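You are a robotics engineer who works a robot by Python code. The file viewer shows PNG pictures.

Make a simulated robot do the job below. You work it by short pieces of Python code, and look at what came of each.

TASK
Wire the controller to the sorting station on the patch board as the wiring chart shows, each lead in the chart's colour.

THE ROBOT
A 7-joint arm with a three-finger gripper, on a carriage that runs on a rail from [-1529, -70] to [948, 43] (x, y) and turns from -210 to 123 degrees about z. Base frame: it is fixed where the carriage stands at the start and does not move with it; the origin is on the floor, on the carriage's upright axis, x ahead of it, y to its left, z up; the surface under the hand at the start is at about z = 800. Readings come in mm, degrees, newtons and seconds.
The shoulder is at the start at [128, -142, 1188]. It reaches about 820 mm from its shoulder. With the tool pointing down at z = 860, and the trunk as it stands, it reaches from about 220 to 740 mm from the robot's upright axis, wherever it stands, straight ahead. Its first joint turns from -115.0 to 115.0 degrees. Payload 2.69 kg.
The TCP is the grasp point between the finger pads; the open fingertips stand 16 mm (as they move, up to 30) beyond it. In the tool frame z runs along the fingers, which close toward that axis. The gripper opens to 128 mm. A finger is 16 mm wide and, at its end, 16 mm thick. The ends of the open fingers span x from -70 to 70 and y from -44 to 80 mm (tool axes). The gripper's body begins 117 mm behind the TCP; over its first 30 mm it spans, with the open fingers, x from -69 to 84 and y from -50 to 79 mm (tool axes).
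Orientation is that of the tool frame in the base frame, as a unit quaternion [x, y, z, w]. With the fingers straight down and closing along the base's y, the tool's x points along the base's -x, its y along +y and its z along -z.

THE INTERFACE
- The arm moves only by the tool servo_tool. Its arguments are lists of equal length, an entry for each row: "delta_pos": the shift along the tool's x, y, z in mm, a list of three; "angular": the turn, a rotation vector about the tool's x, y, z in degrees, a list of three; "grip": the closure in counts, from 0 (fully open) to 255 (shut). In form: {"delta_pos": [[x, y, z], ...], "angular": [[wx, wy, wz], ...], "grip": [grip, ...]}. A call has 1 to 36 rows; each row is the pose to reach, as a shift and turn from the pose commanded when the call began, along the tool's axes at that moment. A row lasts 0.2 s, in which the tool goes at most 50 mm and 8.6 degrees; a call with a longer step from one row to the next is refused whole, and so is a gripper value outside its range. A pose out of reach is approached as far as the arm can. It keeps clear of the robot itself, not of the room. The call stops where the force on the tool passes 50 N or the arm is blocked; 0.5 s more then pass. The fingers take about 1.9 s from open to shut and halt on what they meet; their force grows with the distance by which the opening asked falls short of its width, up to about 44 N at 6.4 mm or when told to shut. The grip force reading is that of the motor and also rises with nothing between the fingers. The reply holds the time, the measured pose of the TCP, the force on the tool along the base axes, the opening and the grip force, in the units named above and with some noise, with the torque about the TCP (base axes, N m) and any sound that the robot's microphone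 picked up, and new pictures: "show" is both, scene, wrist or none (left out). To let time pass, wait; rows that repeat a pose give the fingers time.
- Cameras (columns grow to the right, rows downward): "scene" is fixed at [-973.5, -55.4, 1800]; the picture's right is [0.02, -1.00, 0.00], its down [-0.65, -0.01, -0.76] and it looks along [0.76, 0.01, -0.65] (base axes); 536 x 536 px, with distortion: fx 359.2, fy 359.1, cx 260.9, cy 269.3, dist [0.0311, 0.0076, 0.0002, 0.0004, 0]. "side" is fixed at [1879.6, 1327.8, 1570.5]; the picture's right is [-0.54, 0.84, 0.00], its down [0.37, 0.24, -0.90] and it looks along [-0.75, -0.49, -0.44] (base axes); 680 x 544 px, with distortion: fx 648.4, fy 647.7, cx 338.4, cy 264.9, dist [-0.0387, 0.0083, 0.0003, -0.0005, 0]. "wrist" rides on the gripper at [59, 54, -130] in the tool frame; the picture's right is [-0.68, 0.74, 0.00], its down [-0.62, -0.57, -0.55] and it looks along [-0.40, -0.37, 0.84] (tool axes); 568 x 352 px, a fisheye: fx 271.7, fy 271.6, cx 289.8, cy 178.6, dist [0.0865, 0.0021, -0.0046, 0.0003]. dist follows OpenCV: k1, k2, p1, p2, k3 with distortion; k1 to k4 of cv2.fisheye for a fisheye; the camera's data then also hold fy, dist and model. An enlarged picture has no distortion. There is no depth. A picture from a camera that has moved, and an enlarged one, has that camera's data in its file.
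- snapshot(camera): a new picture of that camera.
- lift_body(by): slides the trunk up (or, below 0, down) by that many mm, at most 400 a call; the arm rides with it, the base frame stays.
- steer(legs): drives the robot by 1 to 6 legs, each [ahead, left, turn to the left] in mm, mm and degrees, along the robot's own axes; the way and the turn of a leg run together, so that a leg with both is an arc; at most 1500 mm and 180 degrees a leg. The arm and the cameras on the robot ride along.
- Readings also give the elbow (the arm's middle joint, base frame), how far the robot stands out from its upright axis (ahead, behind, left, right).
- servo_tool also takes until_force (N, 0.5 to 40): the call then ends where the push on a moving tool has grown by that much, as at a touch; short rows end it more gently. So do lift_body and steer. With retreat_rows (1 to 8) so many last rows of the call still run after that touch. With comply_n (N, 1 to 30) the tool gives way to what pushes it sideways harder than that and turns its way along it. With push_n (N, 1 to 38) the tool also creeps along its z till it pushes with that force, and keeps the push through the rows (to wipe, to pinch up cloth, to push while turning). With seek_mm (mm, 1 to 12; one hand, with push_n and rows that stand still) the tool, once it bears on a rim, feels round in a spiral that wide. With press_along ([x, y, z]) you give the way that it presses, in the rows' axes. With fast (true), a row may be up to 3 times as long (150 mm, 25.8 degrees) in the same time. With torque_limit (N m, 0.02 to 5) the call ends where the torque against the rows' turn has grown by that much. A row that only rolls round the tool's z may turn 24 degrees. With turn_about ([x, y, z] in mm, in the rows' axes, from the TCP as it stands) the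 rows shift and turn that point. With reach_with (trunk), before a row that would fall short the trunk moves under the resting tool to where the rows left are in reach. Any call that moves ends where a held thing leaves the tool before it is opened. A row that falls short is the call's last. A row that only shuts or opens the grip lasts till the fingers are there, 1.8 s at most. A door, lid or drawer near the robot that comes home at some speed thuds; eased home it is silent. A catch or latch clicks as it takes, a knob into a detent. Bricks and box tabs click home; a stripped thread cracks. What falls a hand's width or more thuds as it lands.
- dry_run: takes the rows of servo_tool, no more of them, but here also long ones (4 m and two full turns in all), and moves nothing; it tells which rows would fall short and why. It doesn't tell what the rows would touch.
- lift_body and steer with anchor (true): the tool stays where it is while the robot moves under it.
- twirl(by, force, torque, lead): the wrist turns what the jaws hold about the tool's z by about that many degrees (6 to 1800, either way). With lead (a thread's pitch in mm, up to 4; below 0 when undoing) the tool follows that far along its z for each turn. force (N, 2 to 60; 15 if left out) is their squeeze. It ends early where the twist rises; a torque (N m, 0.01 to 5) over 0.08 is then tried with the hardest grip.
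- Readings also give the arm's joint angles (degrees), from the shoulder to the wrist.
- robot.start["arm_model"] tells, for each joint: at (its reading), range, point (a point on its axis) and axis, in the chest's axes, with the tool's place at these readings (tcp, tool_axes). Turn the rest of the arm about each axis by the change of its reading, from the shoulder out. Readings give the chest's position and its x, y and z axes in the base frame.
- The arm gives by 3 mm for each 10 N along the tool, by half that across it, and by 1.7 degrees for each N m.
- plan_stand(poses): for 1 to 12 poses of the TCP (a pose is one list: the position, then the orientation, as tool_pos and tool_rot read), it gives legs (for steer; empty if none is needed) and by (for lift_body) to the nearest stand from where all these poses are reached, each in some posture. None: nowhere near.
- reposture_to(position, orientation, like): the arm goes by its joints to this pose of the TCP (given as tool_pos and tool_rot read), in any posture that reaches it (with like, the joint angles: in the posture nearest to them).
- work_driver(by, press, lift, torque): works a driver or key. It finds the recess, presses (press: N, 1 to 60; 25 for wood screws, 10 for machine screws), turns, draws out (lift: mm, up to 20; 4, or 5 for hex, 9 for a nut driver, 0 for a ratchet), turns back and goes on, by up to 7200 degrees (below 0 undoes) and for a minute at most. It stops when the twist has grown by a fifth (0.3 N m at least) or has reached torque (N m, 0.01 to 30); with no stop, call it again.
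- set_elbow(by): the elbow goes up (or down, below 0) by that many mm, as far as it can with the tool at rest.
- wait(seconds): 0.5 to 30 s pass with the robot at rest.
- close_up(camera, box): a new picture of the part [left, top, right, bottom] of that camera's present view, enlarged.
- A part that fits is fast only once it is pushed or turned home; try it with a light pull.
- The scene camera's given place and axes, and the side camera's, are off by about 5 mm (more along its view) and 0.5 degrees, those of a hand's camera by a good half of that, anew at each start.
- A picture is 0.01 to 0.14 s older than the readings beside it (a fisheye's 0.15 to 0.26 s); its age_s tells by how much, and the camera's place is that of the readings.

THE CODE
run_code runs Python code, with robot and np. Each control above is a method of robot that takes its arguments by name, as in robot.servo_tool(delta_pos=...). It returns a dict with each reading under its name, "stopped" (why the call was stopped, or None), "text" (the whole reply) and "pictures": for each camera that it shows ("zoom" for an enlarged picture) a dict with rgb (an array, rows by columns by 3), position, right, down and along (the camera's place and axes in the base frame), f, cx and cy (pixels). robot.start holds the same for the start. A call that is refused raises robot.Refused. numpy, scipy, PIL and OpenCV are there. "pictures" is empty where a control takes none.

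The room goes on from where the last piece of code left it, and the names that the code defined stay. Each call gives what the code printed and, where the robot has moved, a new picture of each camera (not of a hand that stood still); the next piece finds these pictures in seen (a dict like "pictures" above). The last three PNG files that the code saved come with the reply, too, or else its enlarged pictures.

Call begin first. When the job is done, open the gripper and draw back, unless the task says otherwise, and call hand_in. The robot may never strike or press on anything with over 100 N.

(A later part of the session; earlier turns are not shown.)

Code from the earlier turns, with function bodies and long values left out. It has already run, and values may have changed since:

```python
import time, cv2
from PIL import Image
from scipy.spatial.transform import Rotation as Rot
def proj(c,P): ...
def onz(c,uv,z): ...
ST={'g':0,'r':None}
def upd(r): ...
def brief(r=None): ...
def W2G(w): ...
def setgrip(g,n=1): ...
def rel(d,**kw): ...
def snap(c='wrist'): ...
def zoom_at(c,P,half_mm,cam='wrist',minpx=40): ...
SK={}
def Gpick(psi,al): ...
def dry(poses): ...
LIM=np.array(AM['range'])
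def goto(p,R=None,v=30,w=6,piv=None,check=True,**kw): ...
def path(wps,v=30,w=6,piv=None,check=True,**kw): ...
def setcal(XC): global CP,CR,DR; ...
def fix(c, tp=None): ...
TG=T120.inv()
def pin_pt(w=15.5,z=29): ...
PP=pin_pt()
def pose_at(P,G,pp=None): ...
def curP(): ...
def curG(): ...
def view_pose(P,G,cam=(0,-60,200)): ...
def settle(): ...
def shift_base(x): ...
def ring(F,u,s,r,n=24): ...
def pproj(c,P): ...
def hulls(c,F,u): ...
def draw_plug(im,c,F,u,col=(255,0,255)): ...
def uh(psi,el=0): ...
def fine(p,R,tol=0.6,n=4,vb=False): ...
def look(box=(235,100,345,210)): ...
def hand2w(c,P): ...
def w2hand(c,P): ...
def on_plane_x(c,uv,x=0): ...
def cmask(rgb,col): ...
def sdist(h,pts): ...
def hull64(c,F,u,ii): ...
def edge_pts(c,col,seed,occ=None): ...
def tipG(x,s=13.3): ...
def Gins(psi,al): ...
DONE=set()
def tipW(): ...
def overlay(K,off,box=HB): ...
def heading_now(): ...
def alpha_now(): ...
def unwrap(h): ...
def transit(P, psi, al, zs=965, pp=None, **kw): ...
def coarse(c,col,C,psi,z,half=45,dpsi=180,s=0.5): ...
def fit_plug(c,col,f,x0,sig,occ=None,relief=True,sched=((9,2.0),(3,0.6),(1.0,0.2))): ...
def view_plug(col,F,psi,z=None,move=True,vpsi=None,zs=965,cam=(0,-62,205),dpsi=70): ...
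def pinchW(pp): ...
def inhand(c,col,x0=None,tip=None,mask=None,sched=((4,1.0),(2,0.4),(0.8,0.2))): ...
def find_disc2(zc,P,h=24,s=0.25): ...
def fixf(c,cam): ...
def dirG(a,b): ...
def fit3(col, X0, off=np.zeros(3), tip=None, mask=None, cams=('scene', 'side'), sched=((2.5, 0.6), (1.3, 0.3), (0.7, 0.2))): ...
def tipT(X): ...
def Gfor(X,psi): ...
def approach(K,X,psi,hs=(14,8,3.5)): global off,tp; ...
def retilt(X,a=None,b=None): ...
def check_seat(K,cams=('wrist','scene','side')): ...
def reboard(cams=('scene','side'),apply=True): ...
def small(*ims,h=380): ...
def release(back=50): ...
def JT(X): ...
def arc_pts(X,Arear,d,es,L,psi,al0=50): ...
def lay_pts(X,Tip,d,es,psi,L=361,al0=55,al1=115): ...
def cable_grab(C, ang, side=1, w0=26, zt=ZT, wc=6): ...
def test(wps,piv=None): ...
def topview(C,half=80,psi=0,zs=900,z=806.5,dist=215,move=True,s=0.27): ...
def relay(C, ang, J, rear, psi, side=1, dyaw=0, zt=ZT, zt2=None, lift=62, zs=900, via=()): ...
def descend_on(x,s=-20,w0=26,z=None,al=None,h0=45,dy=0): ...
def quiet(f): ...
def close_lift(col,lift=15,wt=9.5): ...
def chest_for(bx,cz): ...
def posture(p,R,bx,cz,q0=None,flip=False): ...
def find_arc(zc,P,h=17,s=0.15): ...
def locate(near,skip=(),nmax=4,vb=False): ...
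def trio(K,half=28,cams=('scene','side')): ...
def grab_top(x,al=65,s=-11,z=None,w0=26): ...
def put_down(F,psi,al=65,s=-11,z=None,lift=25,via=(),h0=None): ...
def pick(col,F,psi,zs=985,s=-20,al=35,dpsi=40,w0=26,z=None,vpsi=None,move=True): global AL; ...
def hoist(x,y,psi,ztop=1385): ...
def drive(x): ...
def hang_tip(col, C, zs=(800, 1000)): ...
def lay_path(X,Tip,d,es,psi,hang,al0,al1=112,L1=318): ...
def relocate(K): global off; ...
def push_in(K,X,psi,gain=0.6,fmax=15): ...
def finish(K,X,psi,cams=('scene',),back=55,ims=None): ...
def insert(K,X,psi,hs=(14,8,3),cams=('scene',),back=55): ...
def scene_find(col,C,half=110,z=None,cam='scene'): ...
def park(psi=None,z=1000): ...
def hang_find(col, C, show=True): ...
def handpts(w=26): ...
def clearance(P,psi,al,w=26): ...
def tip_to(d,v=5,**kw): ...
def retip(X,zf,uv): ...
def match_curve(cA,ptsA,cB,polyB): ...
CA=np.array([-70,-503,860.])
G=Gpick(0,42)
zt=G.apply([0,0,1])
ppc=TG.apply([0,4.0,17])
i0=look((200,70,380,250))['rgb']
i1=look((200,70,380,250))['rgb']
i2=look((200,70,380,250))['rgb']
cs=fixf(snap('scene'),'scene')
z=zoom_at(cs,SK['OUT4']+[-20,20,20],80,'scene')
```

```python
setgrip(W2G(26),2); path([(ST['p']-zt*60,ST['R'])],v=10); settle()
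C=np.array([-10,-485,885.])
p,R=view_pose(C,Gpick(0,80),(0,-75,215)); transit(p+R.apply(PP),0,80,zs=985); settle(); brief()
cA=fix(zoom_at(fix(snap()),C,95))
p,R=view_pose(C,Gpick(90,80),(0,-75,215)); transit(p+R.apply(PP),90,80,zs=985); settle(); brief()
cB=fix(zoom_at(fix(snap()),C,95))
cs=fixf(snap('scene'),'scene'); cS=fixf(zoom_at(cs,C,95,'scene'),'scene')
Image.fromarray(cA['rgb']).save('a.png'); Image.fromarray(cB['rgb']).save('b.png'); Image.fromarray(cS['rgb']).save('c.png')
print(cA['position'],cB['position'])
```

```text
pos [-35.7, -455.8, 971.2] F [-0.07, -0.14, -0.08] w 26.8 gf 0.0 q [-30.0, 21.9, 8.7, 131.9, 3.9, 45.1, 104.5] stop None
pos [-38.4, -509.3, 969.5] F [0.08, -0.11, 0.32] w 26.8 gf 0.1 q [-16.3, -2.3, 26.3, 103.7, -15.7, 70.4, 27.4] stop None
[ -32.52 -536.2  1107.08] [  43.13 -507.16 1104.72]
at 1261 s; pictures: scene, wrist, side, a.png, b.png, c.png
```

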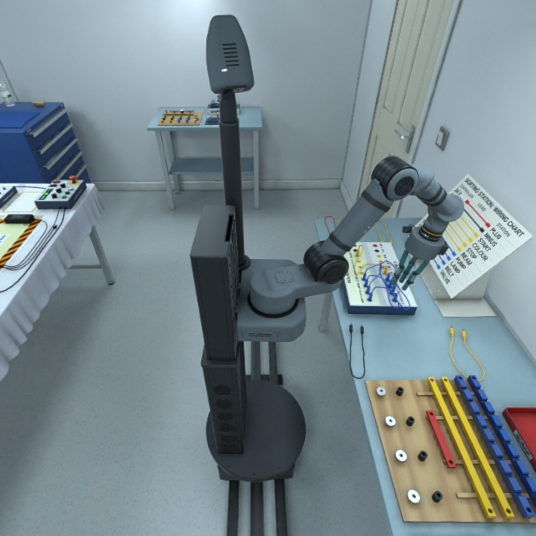

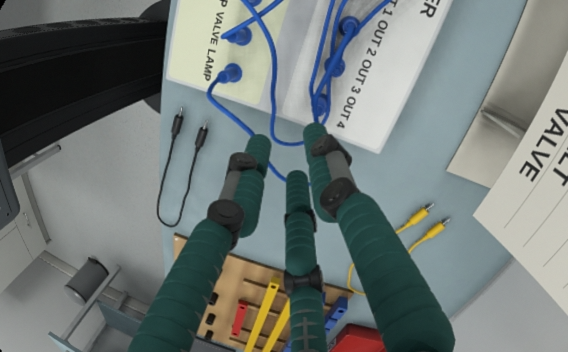

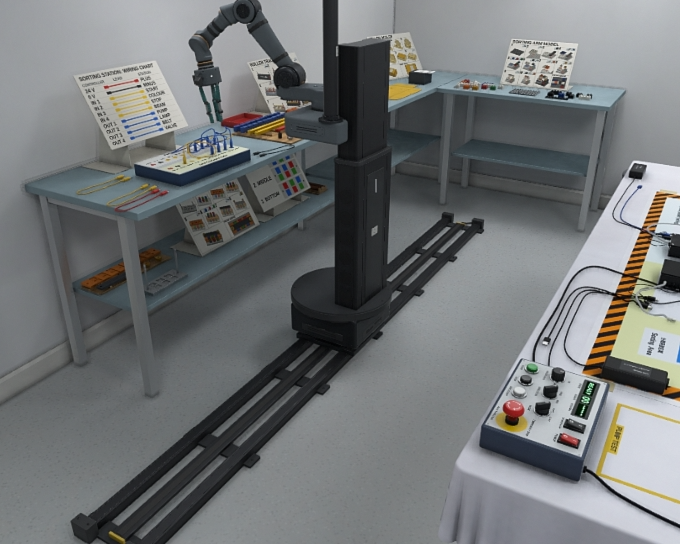

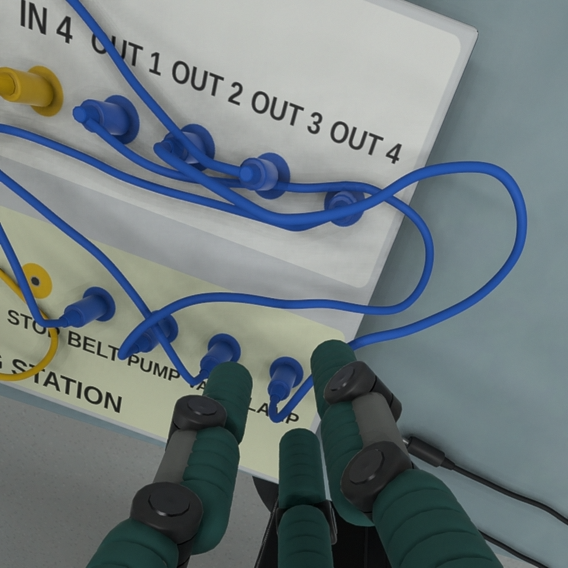

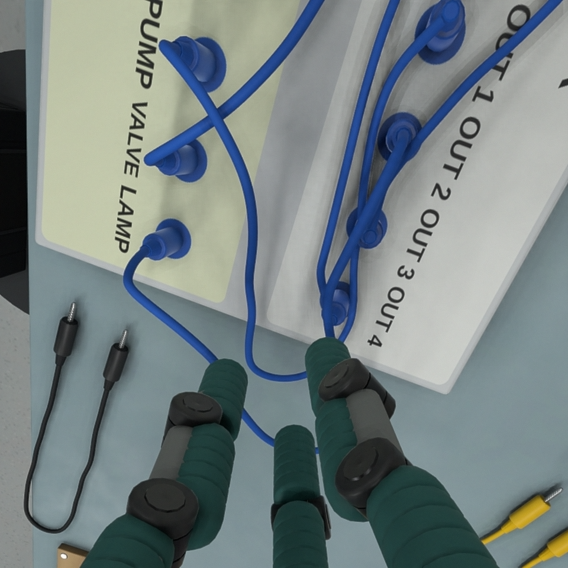

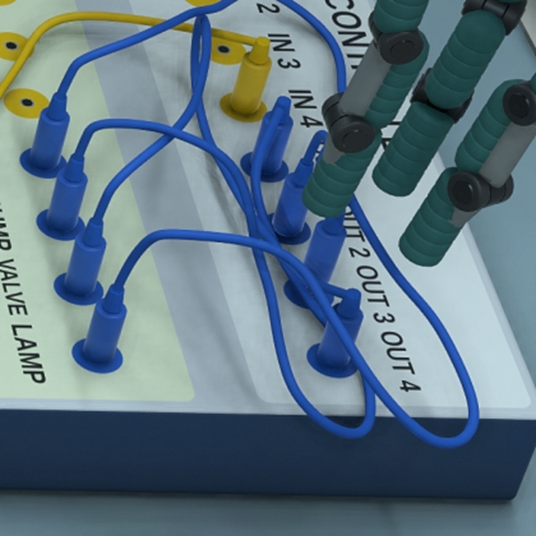

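```python
polyA=[(124,355),(140,330),(170,306),(205,297),(250,298),(300,304),(350,308),(395,309),(418,293),(429,260),(425,228),(405,206),(375,191),(330,187),(290,186)]
ptsB=[(195,82),(222,128),(243,175),(252,225),(250,275),(249,325),(256,365),(280,379)]
Cp=match_curve(cB,ptsB,cA,polyA)
print(proj(cS,Cp).round())
polyA=[(278,418),(300,395),(350,346),(400,333),(450,312),(495,285),(517,245),(520,205),(500,175),(460,166),(415,178),(370,203),(320,219),(280,219),(230,197),(185,170)]
ptsS=[(130,262),(160,235),(220,238),(270,248),(305,280),(340,338),(385,405),(430,440),(468,432),(472,400),(450,335),(405,285),(370,230)]
Cu=match_curve(cS,ptsS,cA,polyA)
Image.fromarray(cA['rgb']).save('a.png')
```

```text
(195, 82) [  43.94 -438.19  902.62] 0.05 13
(222, 128) [  34.13 -453.39  912.11] 0.05 28
(243, 175) [  -4.58 -406.59  653.53] 0.02 97
(252, 225) [  12.46 -476.22  936.26] 0.01 53
(250, 275) [   7.84 -486.24  975.45] 0.01 41
(249, 325) [ -63.56 -468.28  818.67] 0.0 134
(256, 365) [ -29.26 -491.79  945.41] 0.0 106
(280, 379) [ -70.35 -498.2   861.45] 0.19 169
[[125. 138.]
 [175. 137.]
 [-40. 645.]
 [261. 129.]
 [315.  58.]
 [219. 489.]
 [337. 186.]
 [328. 426.]]
(130, 262) [ -28.82 -424.96  904.41] 0.45 0
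(160, 235) [ -29.14 -433.03  918.97] 0.33 0
(220, 238) [ -35.9  -452.47  924.41] 0.23 22
(270, 248) [ -42.57 -468.71  926.21] 0.07 33
(305, 280) [  -4.06 -503.1   873.22] 0.08 255
(340, 338) [ -71.5  -490.73  909.2 ] 0.21 70
(385, 405) [ -45.84 -529.05  848.01] 0.14 206
(430, 440) [ -62.84 -541.57  847.11] 0.02 185
(468, 432) [ -82.96 -543.43  872.92] 0.01 154
(472, 400) [ -85.5  -539.06  892.42] 0.02 143
(450, 335) [ -54.51 -538.95  894.82] 0.11 189
(405, 285) [ -37.4  -524.86  903.62] 0.04 215
(370, 230) [ -20.79 -513.31  915.83] 0.03 238
at 1261 s; pictures: a.png
```

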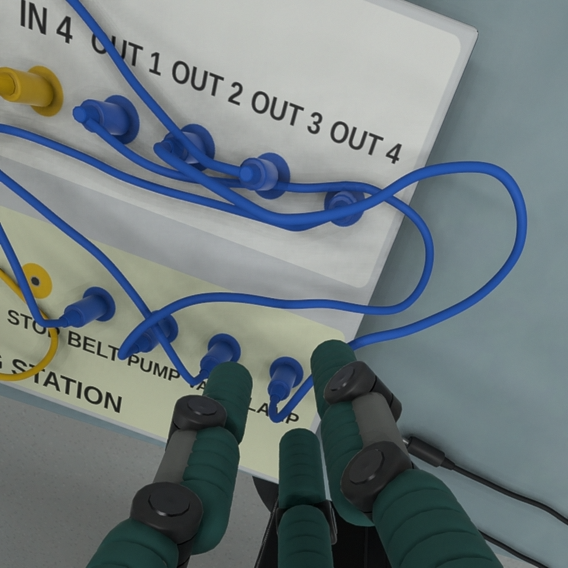

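```python
def dens(poly,n=30):
    B=np.array(poly,float); return np.vstack([np.linspace(B[i],B[i+1],n) for i in range(len(B)-1)])
def curve3(c0,pts,others,zr=(845,960)):
    out=[]; zs=np.arange(zr[0],zr[1],0.5); D=[dens(p) for c,p in others]
    for a in pts:
        P=np.array([onz(c0,a,z) for z in zs]); e=np.zeros(len(zs))
        for (c,_),d in zip(others,D):
            u=proj(c,P); e+=np.min(np.linalg.norm(u[:,None]-d[None],axis=2),axis=1)**2
        k=int(np.argmin(e)); out.append(P[k]); print(a,P[k].round(1),np.sqrt(e[k]).round(1))
    return np.array(out)
polyA=[(124,355),(140,330),(170,306),(205,297),(250,298),(300,304),(350,308),(395,309),(418,293),(429,260),(425,228),(405,206),(375,191),(330,187),(290,186)]
polyS=[(80,150),(92,128),(120,123),(170,131),(210,148),(238,180),(255,225),(266,280),(275,340),(288,390),(315,420),(345,434),(367,425),(371,395)]
Cp=curve3(cB,ptsB,[(cA,polyA),(cS,polyS)])
```

```text
(195, 82) [  43.9 -440.2  908.5] 4.6
(222, 128) [  34.2 -453.8  913.5] 1.3
(243, 175) [  23.1 -464.9  915. ] 1.4
(252, 225) [   8.2 -472.   913. ] 2.2
(250, 275) [ -11.  -475.1  906.5] 4.1
(249, 325) [ -36.8 -478.   890.5] 2.4
(256, 365) [ -63.3 -484.6  870.5] 2.4
(280, 379) [ -70.2 -498.4  861.5] 0.7
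at 1261 s; pictures: none, as the robot has not moved
```

```python
polyS_u=[(118,285),(130,262),(160,235),(220,238),(270,248),(305,280),(340,338),(385,405),(430,440),(452,442),(468,432),(473,400),(450,335),(405,285),(370,230),(345,180)]
ptsA=[(300,395),(350,346),(400,333),(450,312),(495,285),(517,245),(520,205),(500,175),(460,166),(415,178),(370,203),(320,219),(280,219)]
Cu=[]
for a,(i,j) in zip(ptsA,[(1,4),(2,6),(3,7),(4,8),(5,9),(6,10),(7,11),(8,13),(10,14),(11,15),(12,16),(13,16),(13,16)]):
    Cu.append(curve3(cA,[a],[(cS,polyS_u[i:j])])[0])
Cu=np.array(Cu)
ptsA=[(300,304),(350,308),(395,309),(418,293),(429,260),(425,228),(405,206),(375,191)]
polyB=[(252,225),(250,275),(249,325),(250,350),(256,365),(280,379),(305,376),(330,360),(350,330),(356,290)]
Cl=curve3(cA,ptsA,[(cS,polyS),(cB,polyB)])
```

```text
(300, 395) [ -34.8 -449.5  924. ] 0.6
(350, 346) [ -46.3 -475.2  922. ] 0.9
(400, 333) [ -62.7 -484.8  916. ] 0.9
(450, 312) [ -79.2 -496.1  904. ] 0.9
(495, 285) [ -93.2 -509.5  892.5] 0.3
(517, 245) [ -96.4 -524.9  882. ] 0.6
(520, 205) [ -90.7 -538.1  879.5] 0.3
(500, 175) [ -80.3 -545.4  870. ] 1.3
(460, 166) [ -61.8 -543.   887. ] 0.4
(415, 178) [ -47.2 -534.4  897. ] 0.7
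(370, 203) [ -34.8 -522.4  907. ] 0.9
(320, 219) [ -20.  -512.8  916. ] 0.8
(280, 219) [  -7.1 -509.   921. ] 0.8
(300, 304) [ -21.8 -477.   898. ] 2.5
(350, 308) [ -42.8 -479.1  884.5] 1.4
(395, 309) [ -62.9 -482.7  872.5] 3.6
(418, 293) [ -70.7 -491.4  865. ] 6.1
(429, 260) [ -70.2 -505.3  857. ] 2.8
(425, 228) [ -62.9 -517.   854. ] 5.9
(405, 206) [ -51.3 -522.   845. ] 1.3
(375, 191) [ -35.7 -523.5  845. ] 10.0
at 1261 s; pictures: none, as the robot has not moved
```

```python
Cl2=np.array([(8,-472,913),(-11,-475,905),(-22,-477,898),(-42,-479,886),(-62,-483.5,872),(-70,-492,864.5),(-70.5,-504,858),(-63,-516,854),(-52,-521,852.5),(-36,-523,852),(-24,-523,852)],float)
Cu[7,2]=879
FS=[(25,0,8),(19,0,8),(10,0,8),(0,3,11),(-10,6,13),(-20,4,11),(-30,4,11),(-41,4,11),(-52,7,13),(-63,9,9)]
def fballs(w):
    r0=w/2+8; o=[]
    for az in (90,210,330):
        for z,dr,rad in FS: o.append([(r0+dr)*np.cos(np.radians(az)),(r0+dr)*np.sin(np.radians(az)),z,rad])
    return np.array(o)
def fclear(T,G,w,curves,back=(0,10,20,30,45,60)):
    B=fballs(w); z=G.apply([0,0,1]); W=np.vstack([T+G.apply(B[:,:3])-z*b for b in back]); rad=np.tile(B[:,3],len(back)); out=[]
    for c in curves: out.append(float((np.linalg.norm(W[:,None]-c[None],axis=2).min(1)-rad).min()-2))
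    d=np.maximum(np.maximum([-53,-589,0]-W,W-[338,-348,850]),0); out.append(float((np.linalg.norm(d,axis=1)-rad).min()))
    out.append(float(min((np.hypot(np.maximum(0,np.hypot(*(W[:,:2]-SK[k][:2]).T)-6),np.maximum(0,W[:,2]-890))-rad).min() for k in DONE)))
    return out
DU,DL=dens(Cu,5),dens(Cl2,5); res_=[]
for gp in [(-66,-487,868.5),(-70,-492,864.5),(-70.5,-498,861)]:
  for h in (-60,-45,-30,-15,0):
    for al in (10,20,30):
      for ro in (-45,-30,-15,0,15,30,45):
        for w in (26,34):
            G=Gpick(h,al)*Rot.from_euler('z',ro,degrees=True); T=np.array(gp)-G.apply([0,(w/2+8)/4,15]); c=fclear(T,G,w,[DU,DL])
            res_.append((min(c),gp,h,al,ro,w,np.round(c,1)))
res_.sort(key=lambda r:-r[0])
for r in res_[:15]: print(r)
```

```text
(5.010944427426757, (-66, -487, 868.5), -60, 20, 45, 34, array([ 5. ,  5.1,  7. , 15. ]))
(4.649983447008228, (-70, -492, 864.5), -45, 10, 45, 34, array([ 4.6,  5.6,  6.8, 25.5]))
(4.5185802291686965, (-70, -492, 864.5), -60, 10, 45, 34, array([ 8.2,  4.5,  6.8, 17.7]))
(4.332582844000129, (-66, -487, 868.5), -60, 10, 45, 34, array([ 8.4,  5.1,  4.3, 14.9]))
(4.285958430580308, (-66, -487, 868.5), -60, 10, 30, 26, array([ 9.4,  5.7,  4.3, 19.7]))
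(4.285958430580308, (-66, -487, 868.5), -45, 10, 30, 26, array([ 7.1,  5.6,  4.3, 27.1]))
(3.7627186909899812, (-70, -492, 864.5), -60, 20, 45, 34, array([ 4.8,  3.8,  5. , 17.8]))
(3.734165875354684, (-66, -487, 868.5), -45, 20, 45, 26, array([ 3.7,  4.4,  5.4, 26.5]))
(3.433089898627827, (-66, -487, 868.5), -60, 10, 30, 34, array([ 6.9,  8.7,  3.4, 15.2]))
(3.433089898627827, (-66, -487, 868.5), -45, 10, 30, 34, array([ 4.3,  8.6,  3.4, 22.9]))
(3.2834167774350362, (-70.5, -498, 861), -60, 10, 45, 34, array([ 6.9,  3.8,  3.3, 13.1]))
(3.2766936345491366, (-66, -487, 868.5), -30, 10, 30, 26, array([ 3.3,  5.6,  3.8, 24.2]))
(3.130048786600735, (-70.5, -498, 861), -45, 10, 45, 34, array([ 3.1,  4.4,  3.3, 20.6]))
(2.994423474488208, (-66, -487, 868.5), -45, 10, 45, 34, array([ 5. ,  6.9,  3. , 22.3]))
(2.8073607396590887, (-66, -487, 868.5), -60, 20, 30, 26, array([ 6.1,  5.6,  2.8, 19.7]))
at 1261 s; pictures: none, as the robot has not moved
```

```python
gp=np.array([-66,-487,868.5]); ppc=TG.apply([0,5.2,15])
for h,al,ro in ((-30,12,30),(-45,12,30),(-45,18,40)):
    G=Gpick(h,al)*Rot.from_euler('z',ro,degrees=True); p,R=pose_at(gp,G,ppc); T=p
    W=p+G.apply(handpts(26)); print(h,al,ro,'lowest',W[:,2].min().round(1),np.round(fclear(T,G,26,[DU,DL]),1),'cam',(p+R.apply(CP)).round())
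    for bx in (-650,-500,-350,-196,0,150):
        b=posture(p,R,bx,1125); print('  ',bx,None if b is None else (round(b[0],1),b[1].round().tolist(),round(b[2],1)))
print(ST['r']['joint angles'],LIM.tolist())
```

```text
-30 12 30 lowest 820.0 [ 2.3  5.6  4.  23.8] cam [-236. -482.  878.]
   -650 (np.float64(28.4), [-59.0, 10.0, 76.0, 119.0, 133.0, 113.0, 20.0], np.float64(0.0))
   -500 (np.float64(10.0), [-49.0, 27.0, 82.0, 137.0, 86.0, 141.0, -19.0], np.float64(0.0))
   -350 (np.float64(3.7), [-25.0, 41.0, 89.0, 143.0, 70.0, 115.0, -28.0], np.float64(0.0))
   -196 (np.float64(8.8), [3.0, 42.0, 83.0, 138.0, 63.0, 85.0, -7.0], np.float64(0.0))
   0 (np.float64(32.9), [27.0, 33.0, 76.0, 114.0, 37.0, 87.0, 26.0], np.float64(0.0))
   150 (np.float64(56.1), [43.0, 21.0, 81.0, 80.0, 19.0, 108.0, 41.0], np.float64(0.0))
-45 12 30 lowest 820.0 [ 6.4  5.7  4.  26.7] cam [-229. -439.  878.]
   -650 (np.float64(5.4), [-70.0, 11.0, 76.0, 117.0, 159.0, 110.0, 28.0], np.float64(0.0))
   -500 (np.float64(3.4), [-69.0, 38.0, 83.0, 138.0, 93.0, 161.0, -21.0], np.float64(0.0))
   -350 (np.float64(0.5), [-46.0, 64.0, 93.0, 146.0, 65.0, 134.0, -44.0], np.float64(0.0))
   -196 (np.float64(-18.7), [-1.0, 55.0, 95.0, 147.0, 70.0, 91.0, -31.0], np.float64(1.9))
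   0 (np.float64(19.4), [24.0, 46.0, 78.0, 128.0, 49.0, 81.0, 12.0], np.float64(0.0))
   150 (np.float64(47.5), [39.0, 33.0, 77.0, 100.0, 34.0, 95.0, 34.0], np.float64(0.0))
-45 18 40 lowest 834.4 [ 4.2  5.5  6.2 26.6] cam [-227. -433.  880.]
   -650 (np.float64(8.8), [-1.0, -83.0, 74.0, 89.0, -155.0, 70.0, 39.0], np.float64(0.0))
   -500 (np.float64(3.0), [-61.0, 23.0, 77.0, 144.0, 113.0, 148.0, 5.0], np.float64(0.0))
   -350 (np.float64(-296.5), [-47.0, 63.0, 86.0, 147.0, 74.0, 131.0, -28.0], np.float64(29.6))
   -196 (np.float64(-343.4), [-8.0, 65.0, 86.0, 147.0, 75.0, 85.0, -16.0], np.float64(34.3))
   0 (np.float64(13.7), [23.0, 45.0, 72.0, 133.0, 55.0, 76.0, 23.0], np.float64(0.0))
   150 (np.float64(42.3), [37.0, 34.0, 71.0, 105.0, 37.0, 88.0, 48.0], np.float64(0.0))
[-16.3, -2.3, 26.3, 103.7, -15.7, 70.4, 27.4] [[-112.0, 112.0], [-135.0, 135.0], [-18.0, 155.0], [2.0, 147.0], [-164.0, 164.0], [-164.0, 164.0], [-172.0, 172.0]]
at 1261 s; pictures: none, as the robot has not moved
```

```python
shift_base(80)
def Groll(h,al,ro): return Gpick(h,al)*Rot.from_euler('z',ro,degrees=True)
G=Groll(-38,14,33); zt=G.apply([0,0,1]); pre=gp-zt*65
wp=[pose_at([-100,-470,975],Groll(60,80,0)),pose_at([-140,-450,965],Groll(25,70,0)),pose_at([-150,-440,950],Groll(-10,50,10)),pose_at([-135,-435,930],Groll(-30,30,25)),pose_at(pre+[0,0,25],G,ppc),pose_at(pre,G,ppc)]
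print(test(wp,PP))
path(wp[:-1],v=15,w=5,piv=PP); path(wp[-1:],v=5,piv=PP,until_force=4); settle(); brief()
cw=fix(snap()); z=fix(zoom_at(cw,gp-zt*20,90)); im=z['rgb'].copy()
for q in proj(z,Cl2).astype(int): cv2.circle(im,tuple(q),3,(255,0,255),-1)
for q in proj(z,Cu).astype(int): cv2.circle(im,tuple(q),3,(0,255,0),-1)
Image.fromarray(im).save('a.png')
```

```text
base [78.1, 6.1, -88.8] None
('every row is in reach', [34.0, 43.0, 72.0, 102.0, 22.0, 95.0, 39.0])
pos [-126.4, -434.6, 882.7] F [-0.06, -0.12, 0.17] w 26.8 gf 0.1 q [34.5, 43.1, 72.2, 102.1, 22.1, 95.0, 39.0] stop None
at 1278 s; pictures: scene, wrist, side, a.png
```

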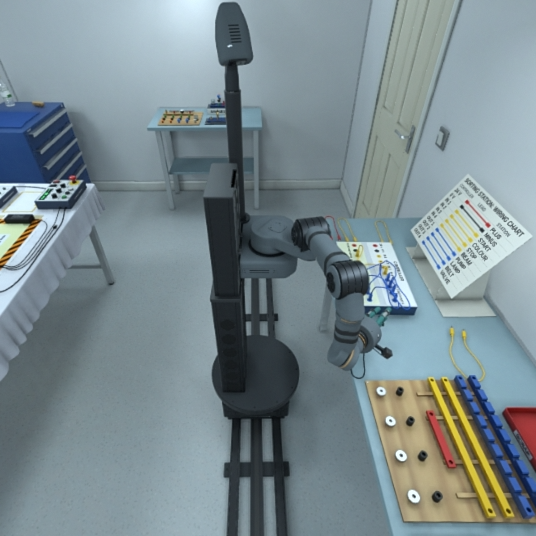

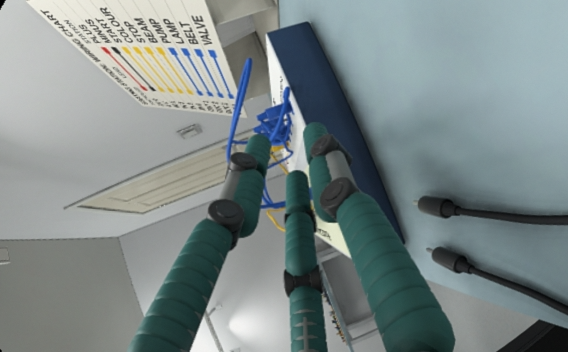

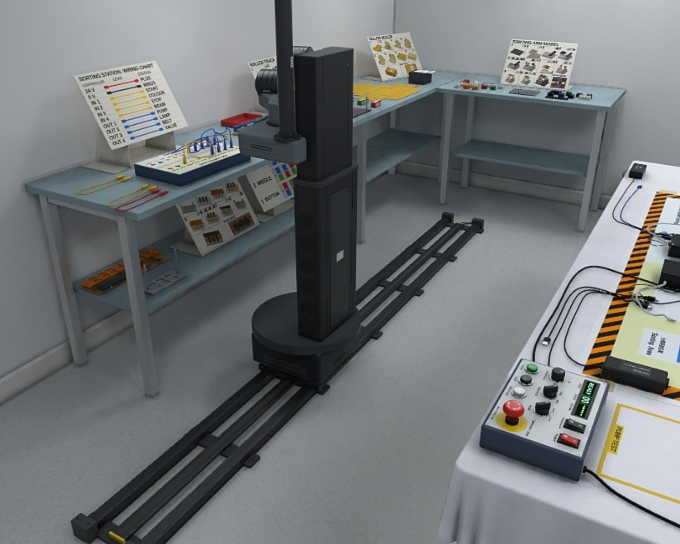

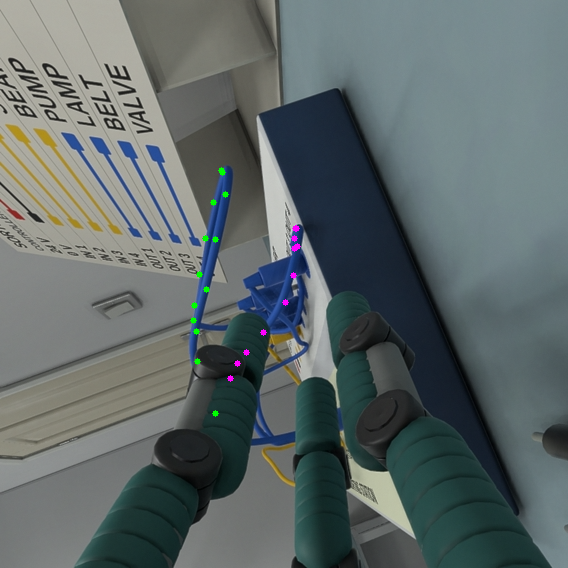

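```python
def two(C,half=60,box=(200,70,380,250)):
    a=look(box)['rgb']; cs=fixf(snap('scene'),'scene'); z=zoom_at(cs,C,half,'scene'); return small(a,z['rgb'],h=450)
goto(*pose_at(gp-zt*25,G,ppc),v=5,until_force=3); settle(); i0=two(gp)
e=pinchW(ppc)-(gp-zt*25); print(e)
goto(*pose_at(gp-e*0.7,G,ppc),v=3,until_force=3); settle(); brief(); print(pinchW(ppc)-gp); i1=two(gp)
Image.fromarray(np.vstack([i0,i1])).save('a.png')
```

```text
[-0.35 -0.3   1.2 ]
pos [-76.8, -474.8, 867.1] F [-0.43, 0.28, -0.08] w 26.8 gf 0.3 q [27.2, 44.1, 75.1, 105.3, 31.1, 91.0, 35.7] stop None
[-0.29  0.32 -0.68]
at 1284 s; pictures: scene, wrist, side, a.png
```

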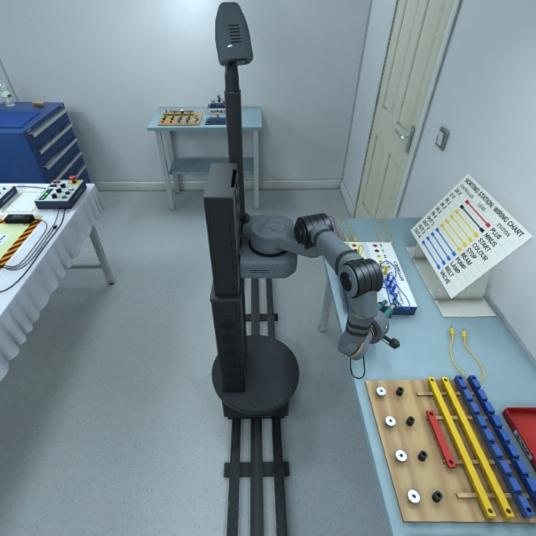

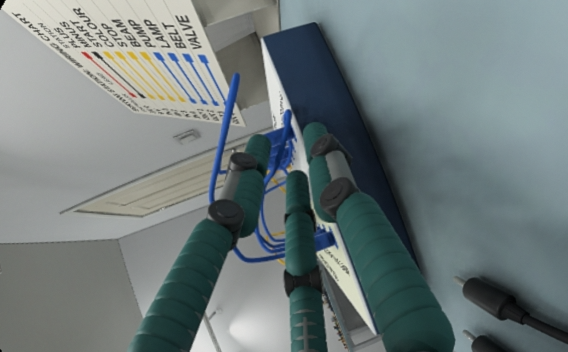

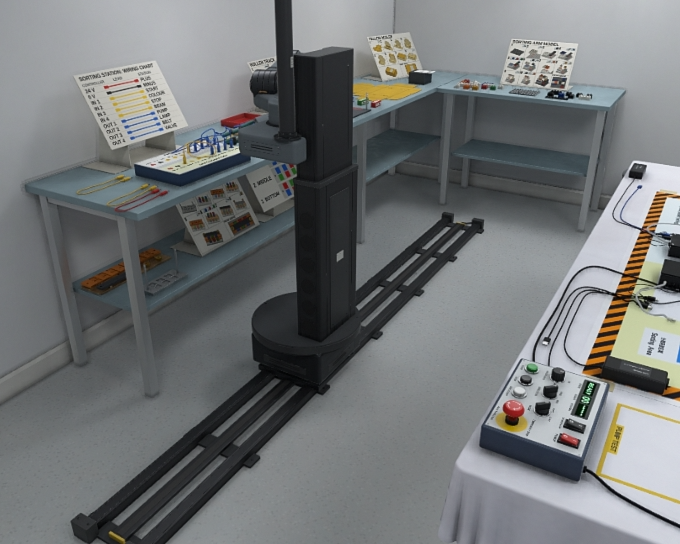

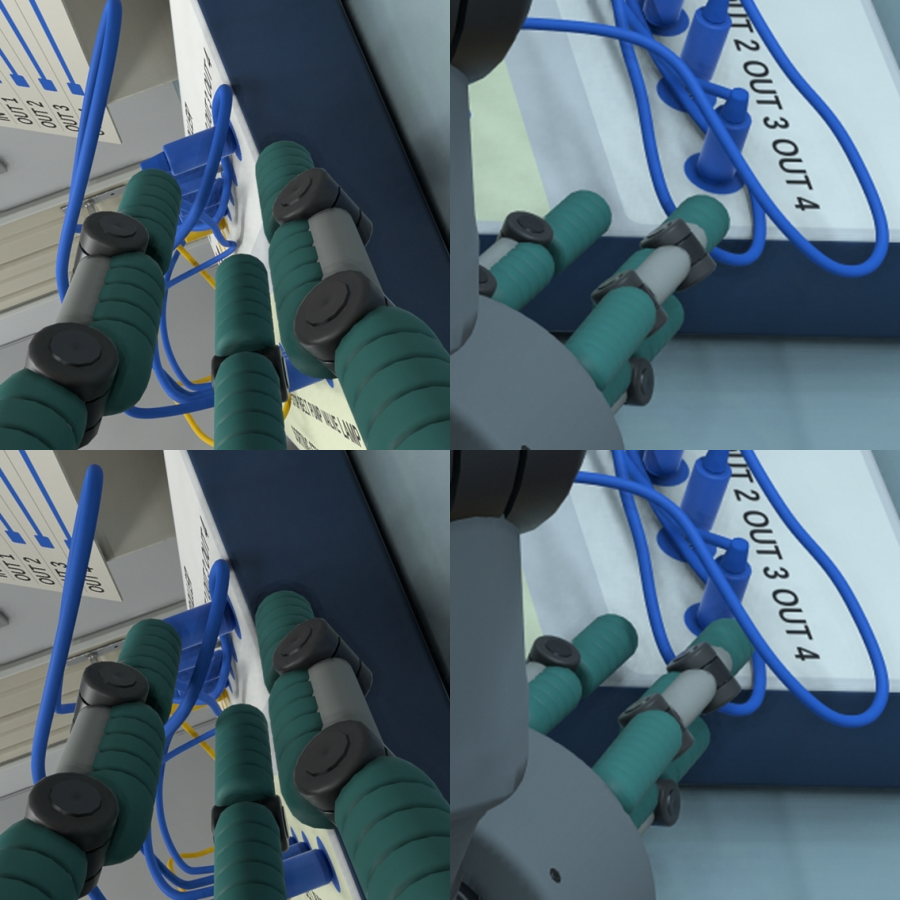

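```python
setgrip(W2G(17),2); settle()
d=zt*9+np.array([0,-3,3.]); print(fclear(ST['p']+d,G,17,[DU,DL],back=(0,)),fclear(ST['p']+d,G,4,[DU,DL],back=(0,)))
rel(d,v=2,until_force=3); settle(); i0=two(gp); brief()
setgrip(W2G(9),2); setgrip(W2G(5),2); settle(); i1=two(gp); brief()
Image.fromarray(np.vstack([i0,i1])).save('a.png')
```

```text
[0.8728854064430518, 1.2663852046613737, -2.7820230664838093, 16.608317485898773] [7.3391748585286685, -2.225597630626228, -4.03706651704045, 16.486237034739073]
STOPPED stopped in row 6: the force on the tool changed by as much as was asked; the commanded pose now lies on the row's line, as far along as the tool got
pos [-72.1, -481.7, 867.2] F [-1.6, -0.82, 0.42] w 18.0 gf 0.4 q [26.2, 44.2, 75.0, 105.9, 32.4, 90.7, 35.3] stop None
pos [-72.2, -480.5, 867.2] F [-3.4, -0.38, 0.28] w 6.0 gf 4.6 q [26.0, 44.3, 74.7, 106.0, 32.7, 90.3, 35.2] stop None
at 1290 s; pictures: scene, wrist, side, a.png
```

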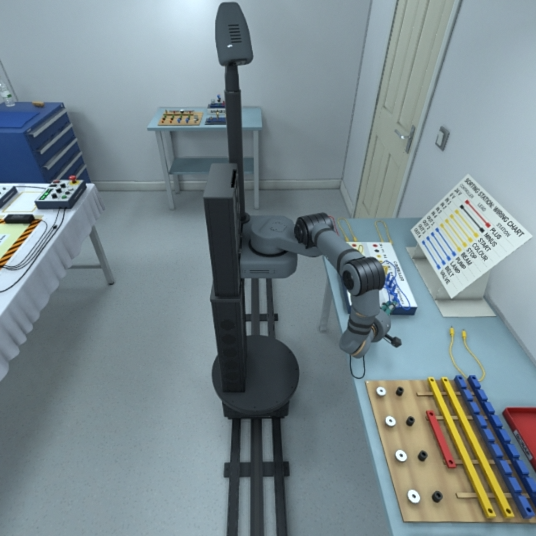

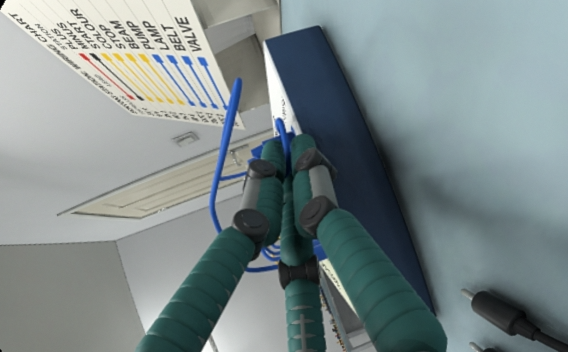

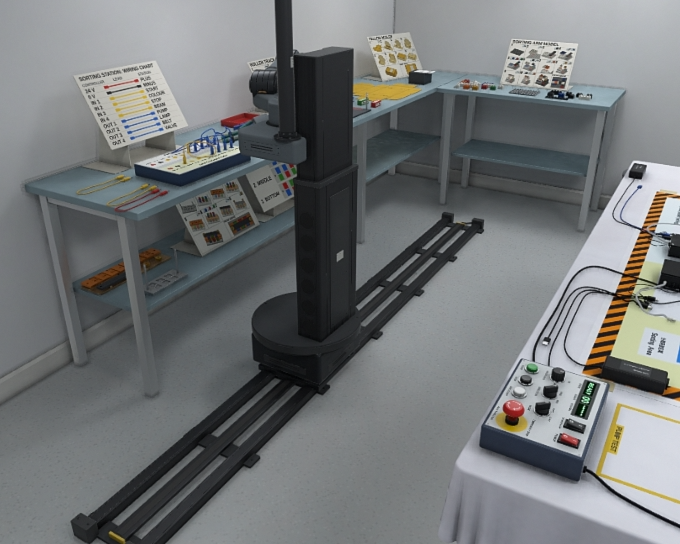

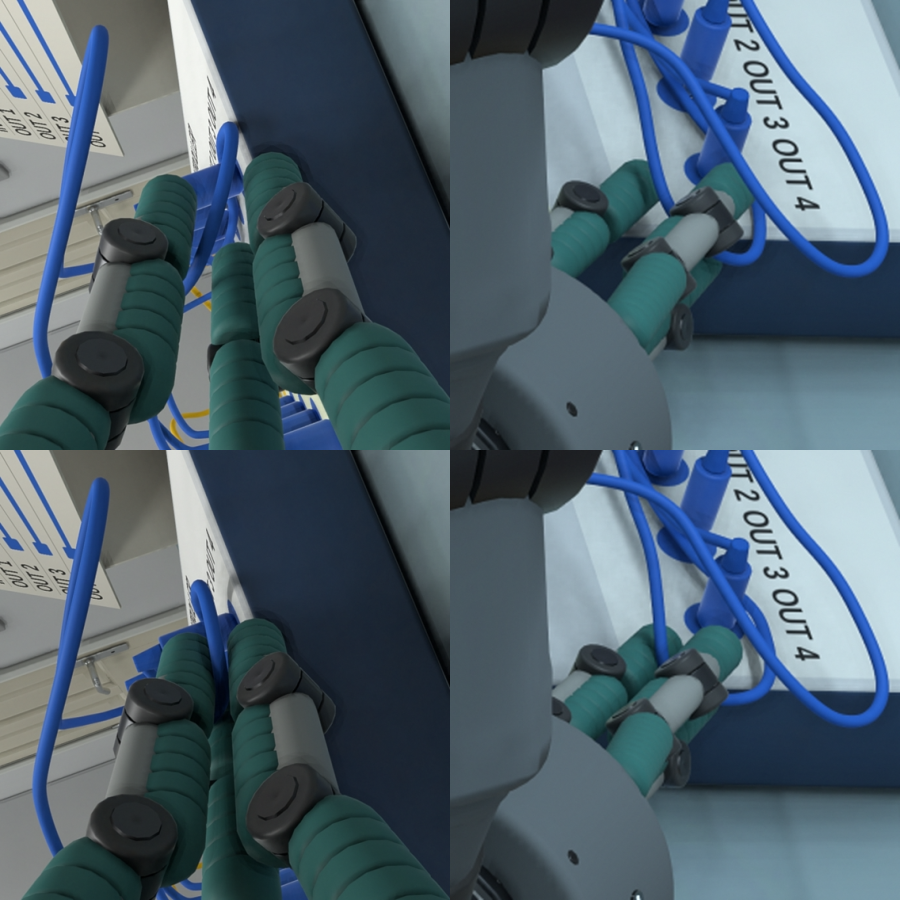

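```python
rel([-4,1,3],v=2); settle(); brief()
r=rel([3,0,35],v=3,until_force=2.5); settle(); brief(); i0=two(gp+[30,0,30],70,(170,30,390,250))
r=rel([16,0,32],v=3,until_force=2.5); settle(); brief(); i1=two(gp+[30,0,30],70,(170,30,390,250))
Image.fromarray(np.vstack([i0,i1])).save('a.png')
```

```text
pos [-75.5, -479.4, 871.4] F [0.59, 0.11, -0.02] w 5.4 gf 4.5 q [26.6, 43.9, 74.2, 105.5, 31.8, 91.1, 35.9] stop None
pos [-72.9, -481.0, 907.0] F [0.37, -0.49, -0.29] w 5.4 gf 3.5 q [25.8, 44.7, 67.2, 110.9, 31.0, 92.2, 36.9] stop None
pos [-57.5, -480.3, 938.4] F [-0.13, -0.16, -0.41] w 5.4 gf 3.6 q [23.8, 46.3, 60.5, 117.7, 31.4, 92.1, 36.8] stop None
at 1298 s; pictures: scene, wrist, side, a.png
```

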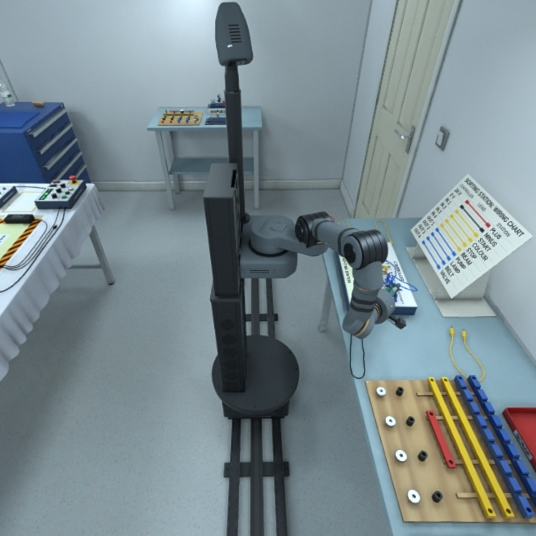

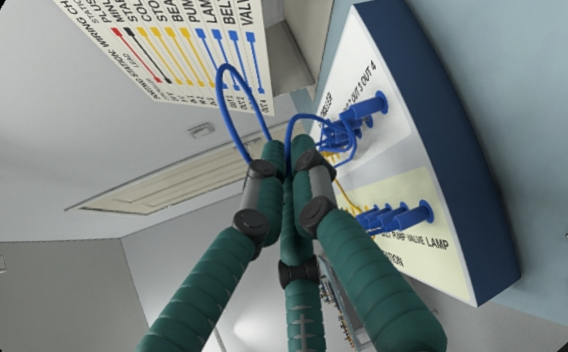

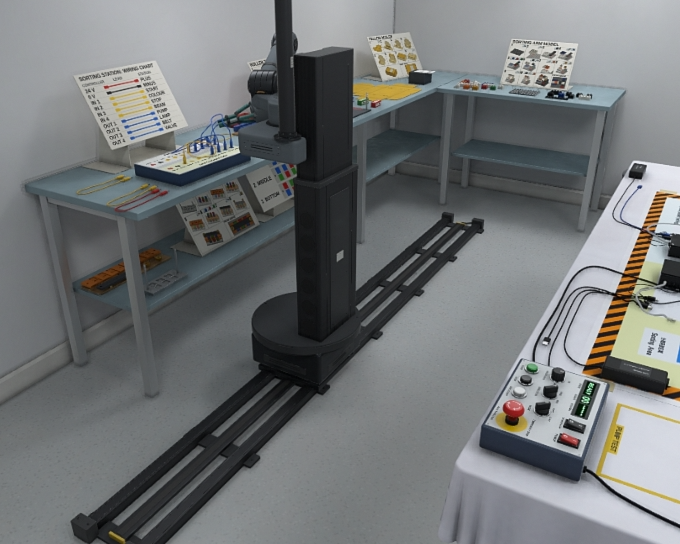

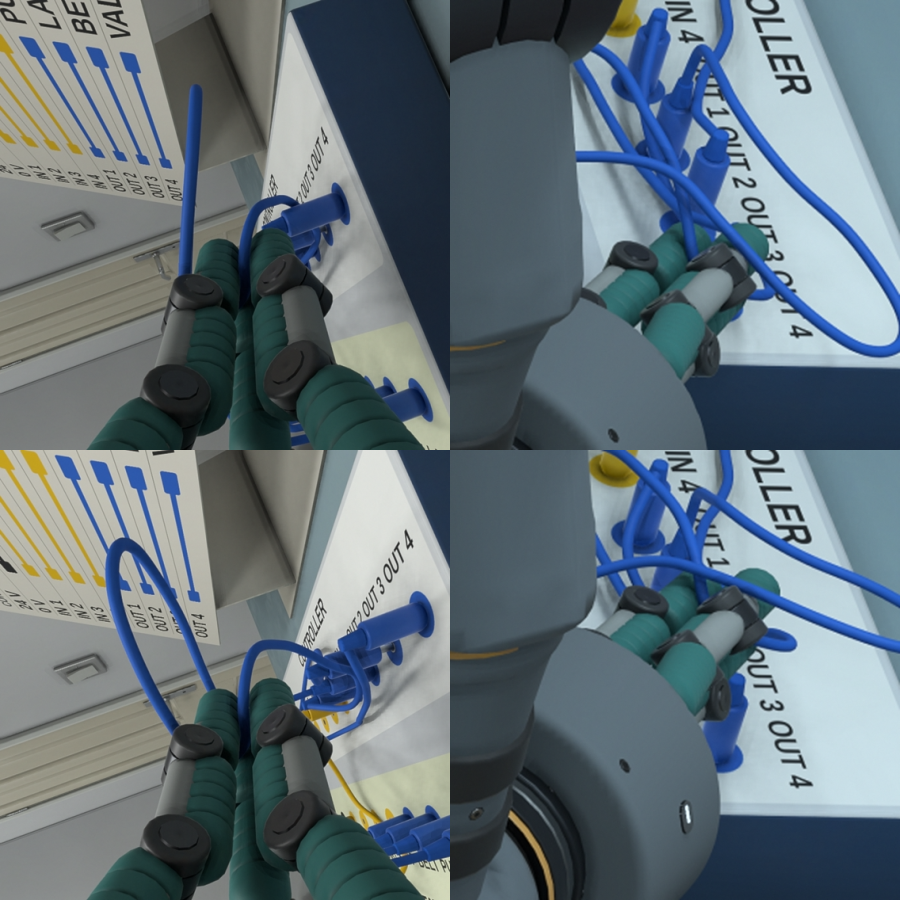

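```python
print(pinchW(ppc))
r=rel([-3,36,-3],v=3,until_force=2.5); settle(); brief(); i0=two(gp+[30,0,30],80,(170,30,390,250))
r=rel([-17,0,-28],v=3,until_force=2.5); r=rel([-2,0,-28],v=3,until_force=2.5); settle(); brief(); i1=two(gp+[30,0,30],80,(170,30,390,250))
Image.fromarray(np.vstack([i0,i1])).save('a.png'); print(pinchW(ppc))
```

```text
[ -46.96 -492.15  939.11]
pos [-60.2, -443.8, 935.5] F [-0.34, -0.04, -0.29] w 5.4 gf 3.5 q [26.8, 49.1, 60.6, 121.2, 27.5, 89.5, 34.8] stop None
pos [-79.9, -443.7, 877.7] F [-0.14, 0.3, 0.01] w 5.4 gf 4.1 q [29.4, 46.5, 72.4, 110.3, 27.9, 88.9, 34.3] stop None
[ -69.36 -455.55  878.39]
at 1307 s; pictures: scene, wrist, side, a.png
```

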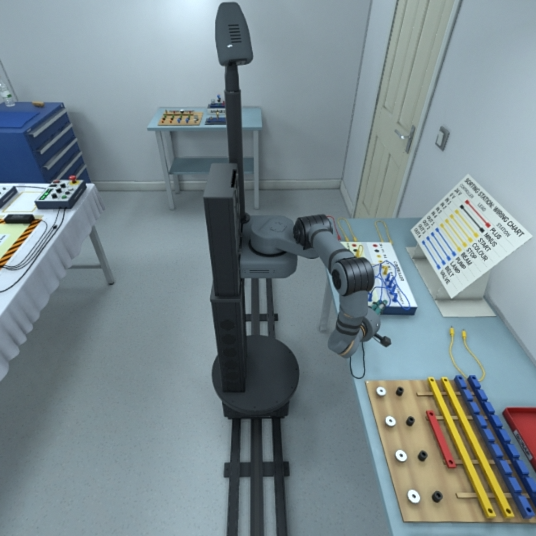

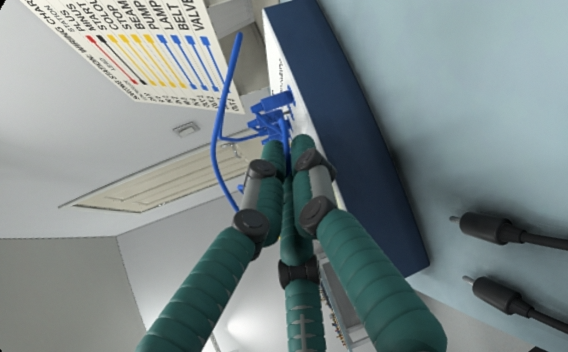

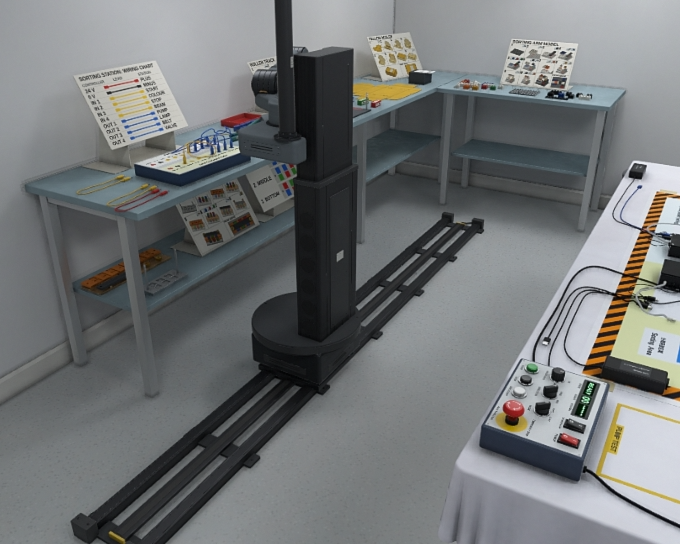

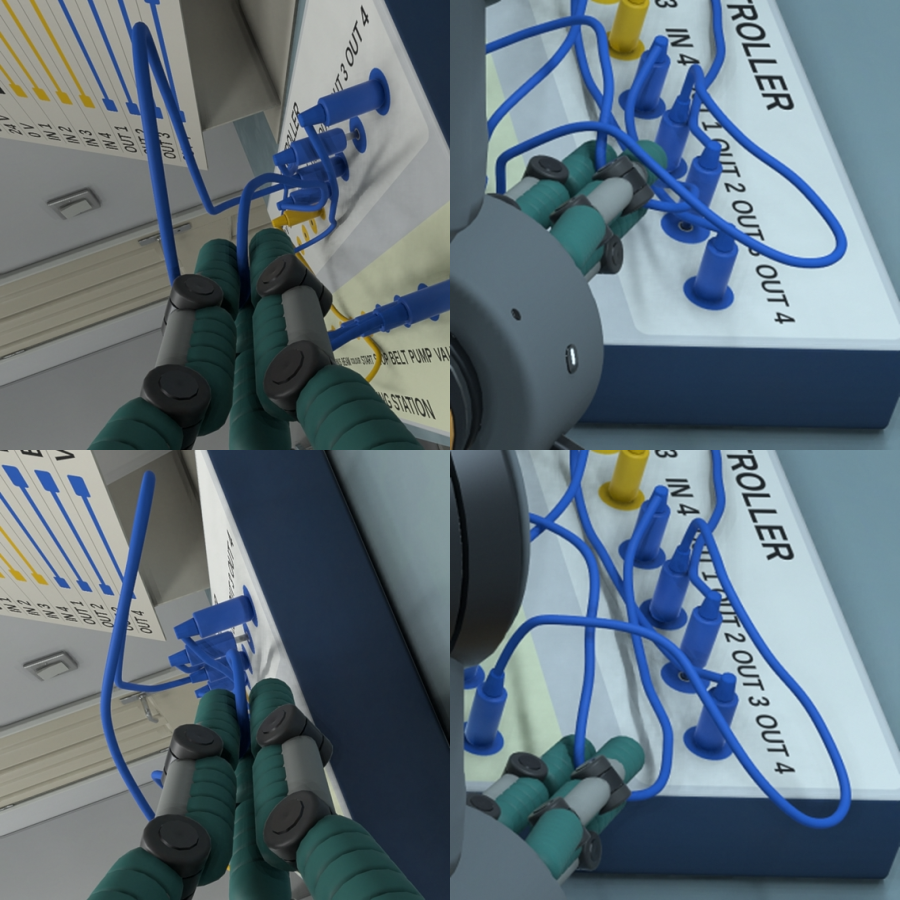

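```python
rel([0,3,-6],v=2,until_force=2.5); upd(robot.wait(seconds=2))
setgrip(W2G(22),2); settle(); path([(ST['p']-zt*25,ST['R']),(ST['p']-zt*75,ST['R'])],v=6); upd(robot.wait(seconds=2)); brief()
a=look((170,30,390,250))['rgb']; cs=fixf(snap('scene'),'scene'); z=zoom_at(cs,SK['OUT3']+[0,20,10],70,'scene')
Image.fromarray(small(a,z['rgb'],h=560)).save('a.png')
```

```text
pos [-137.8, -396.1, 891.5] F [0.14, 0.03, 0.0] w 22.8 gf 0.2 q [38.9, 44.1, 70.9, 104.6, 17.0, 95.0, 37.4] stop None
at 1317 s; pictures: scene, wrist, side, a.png
```

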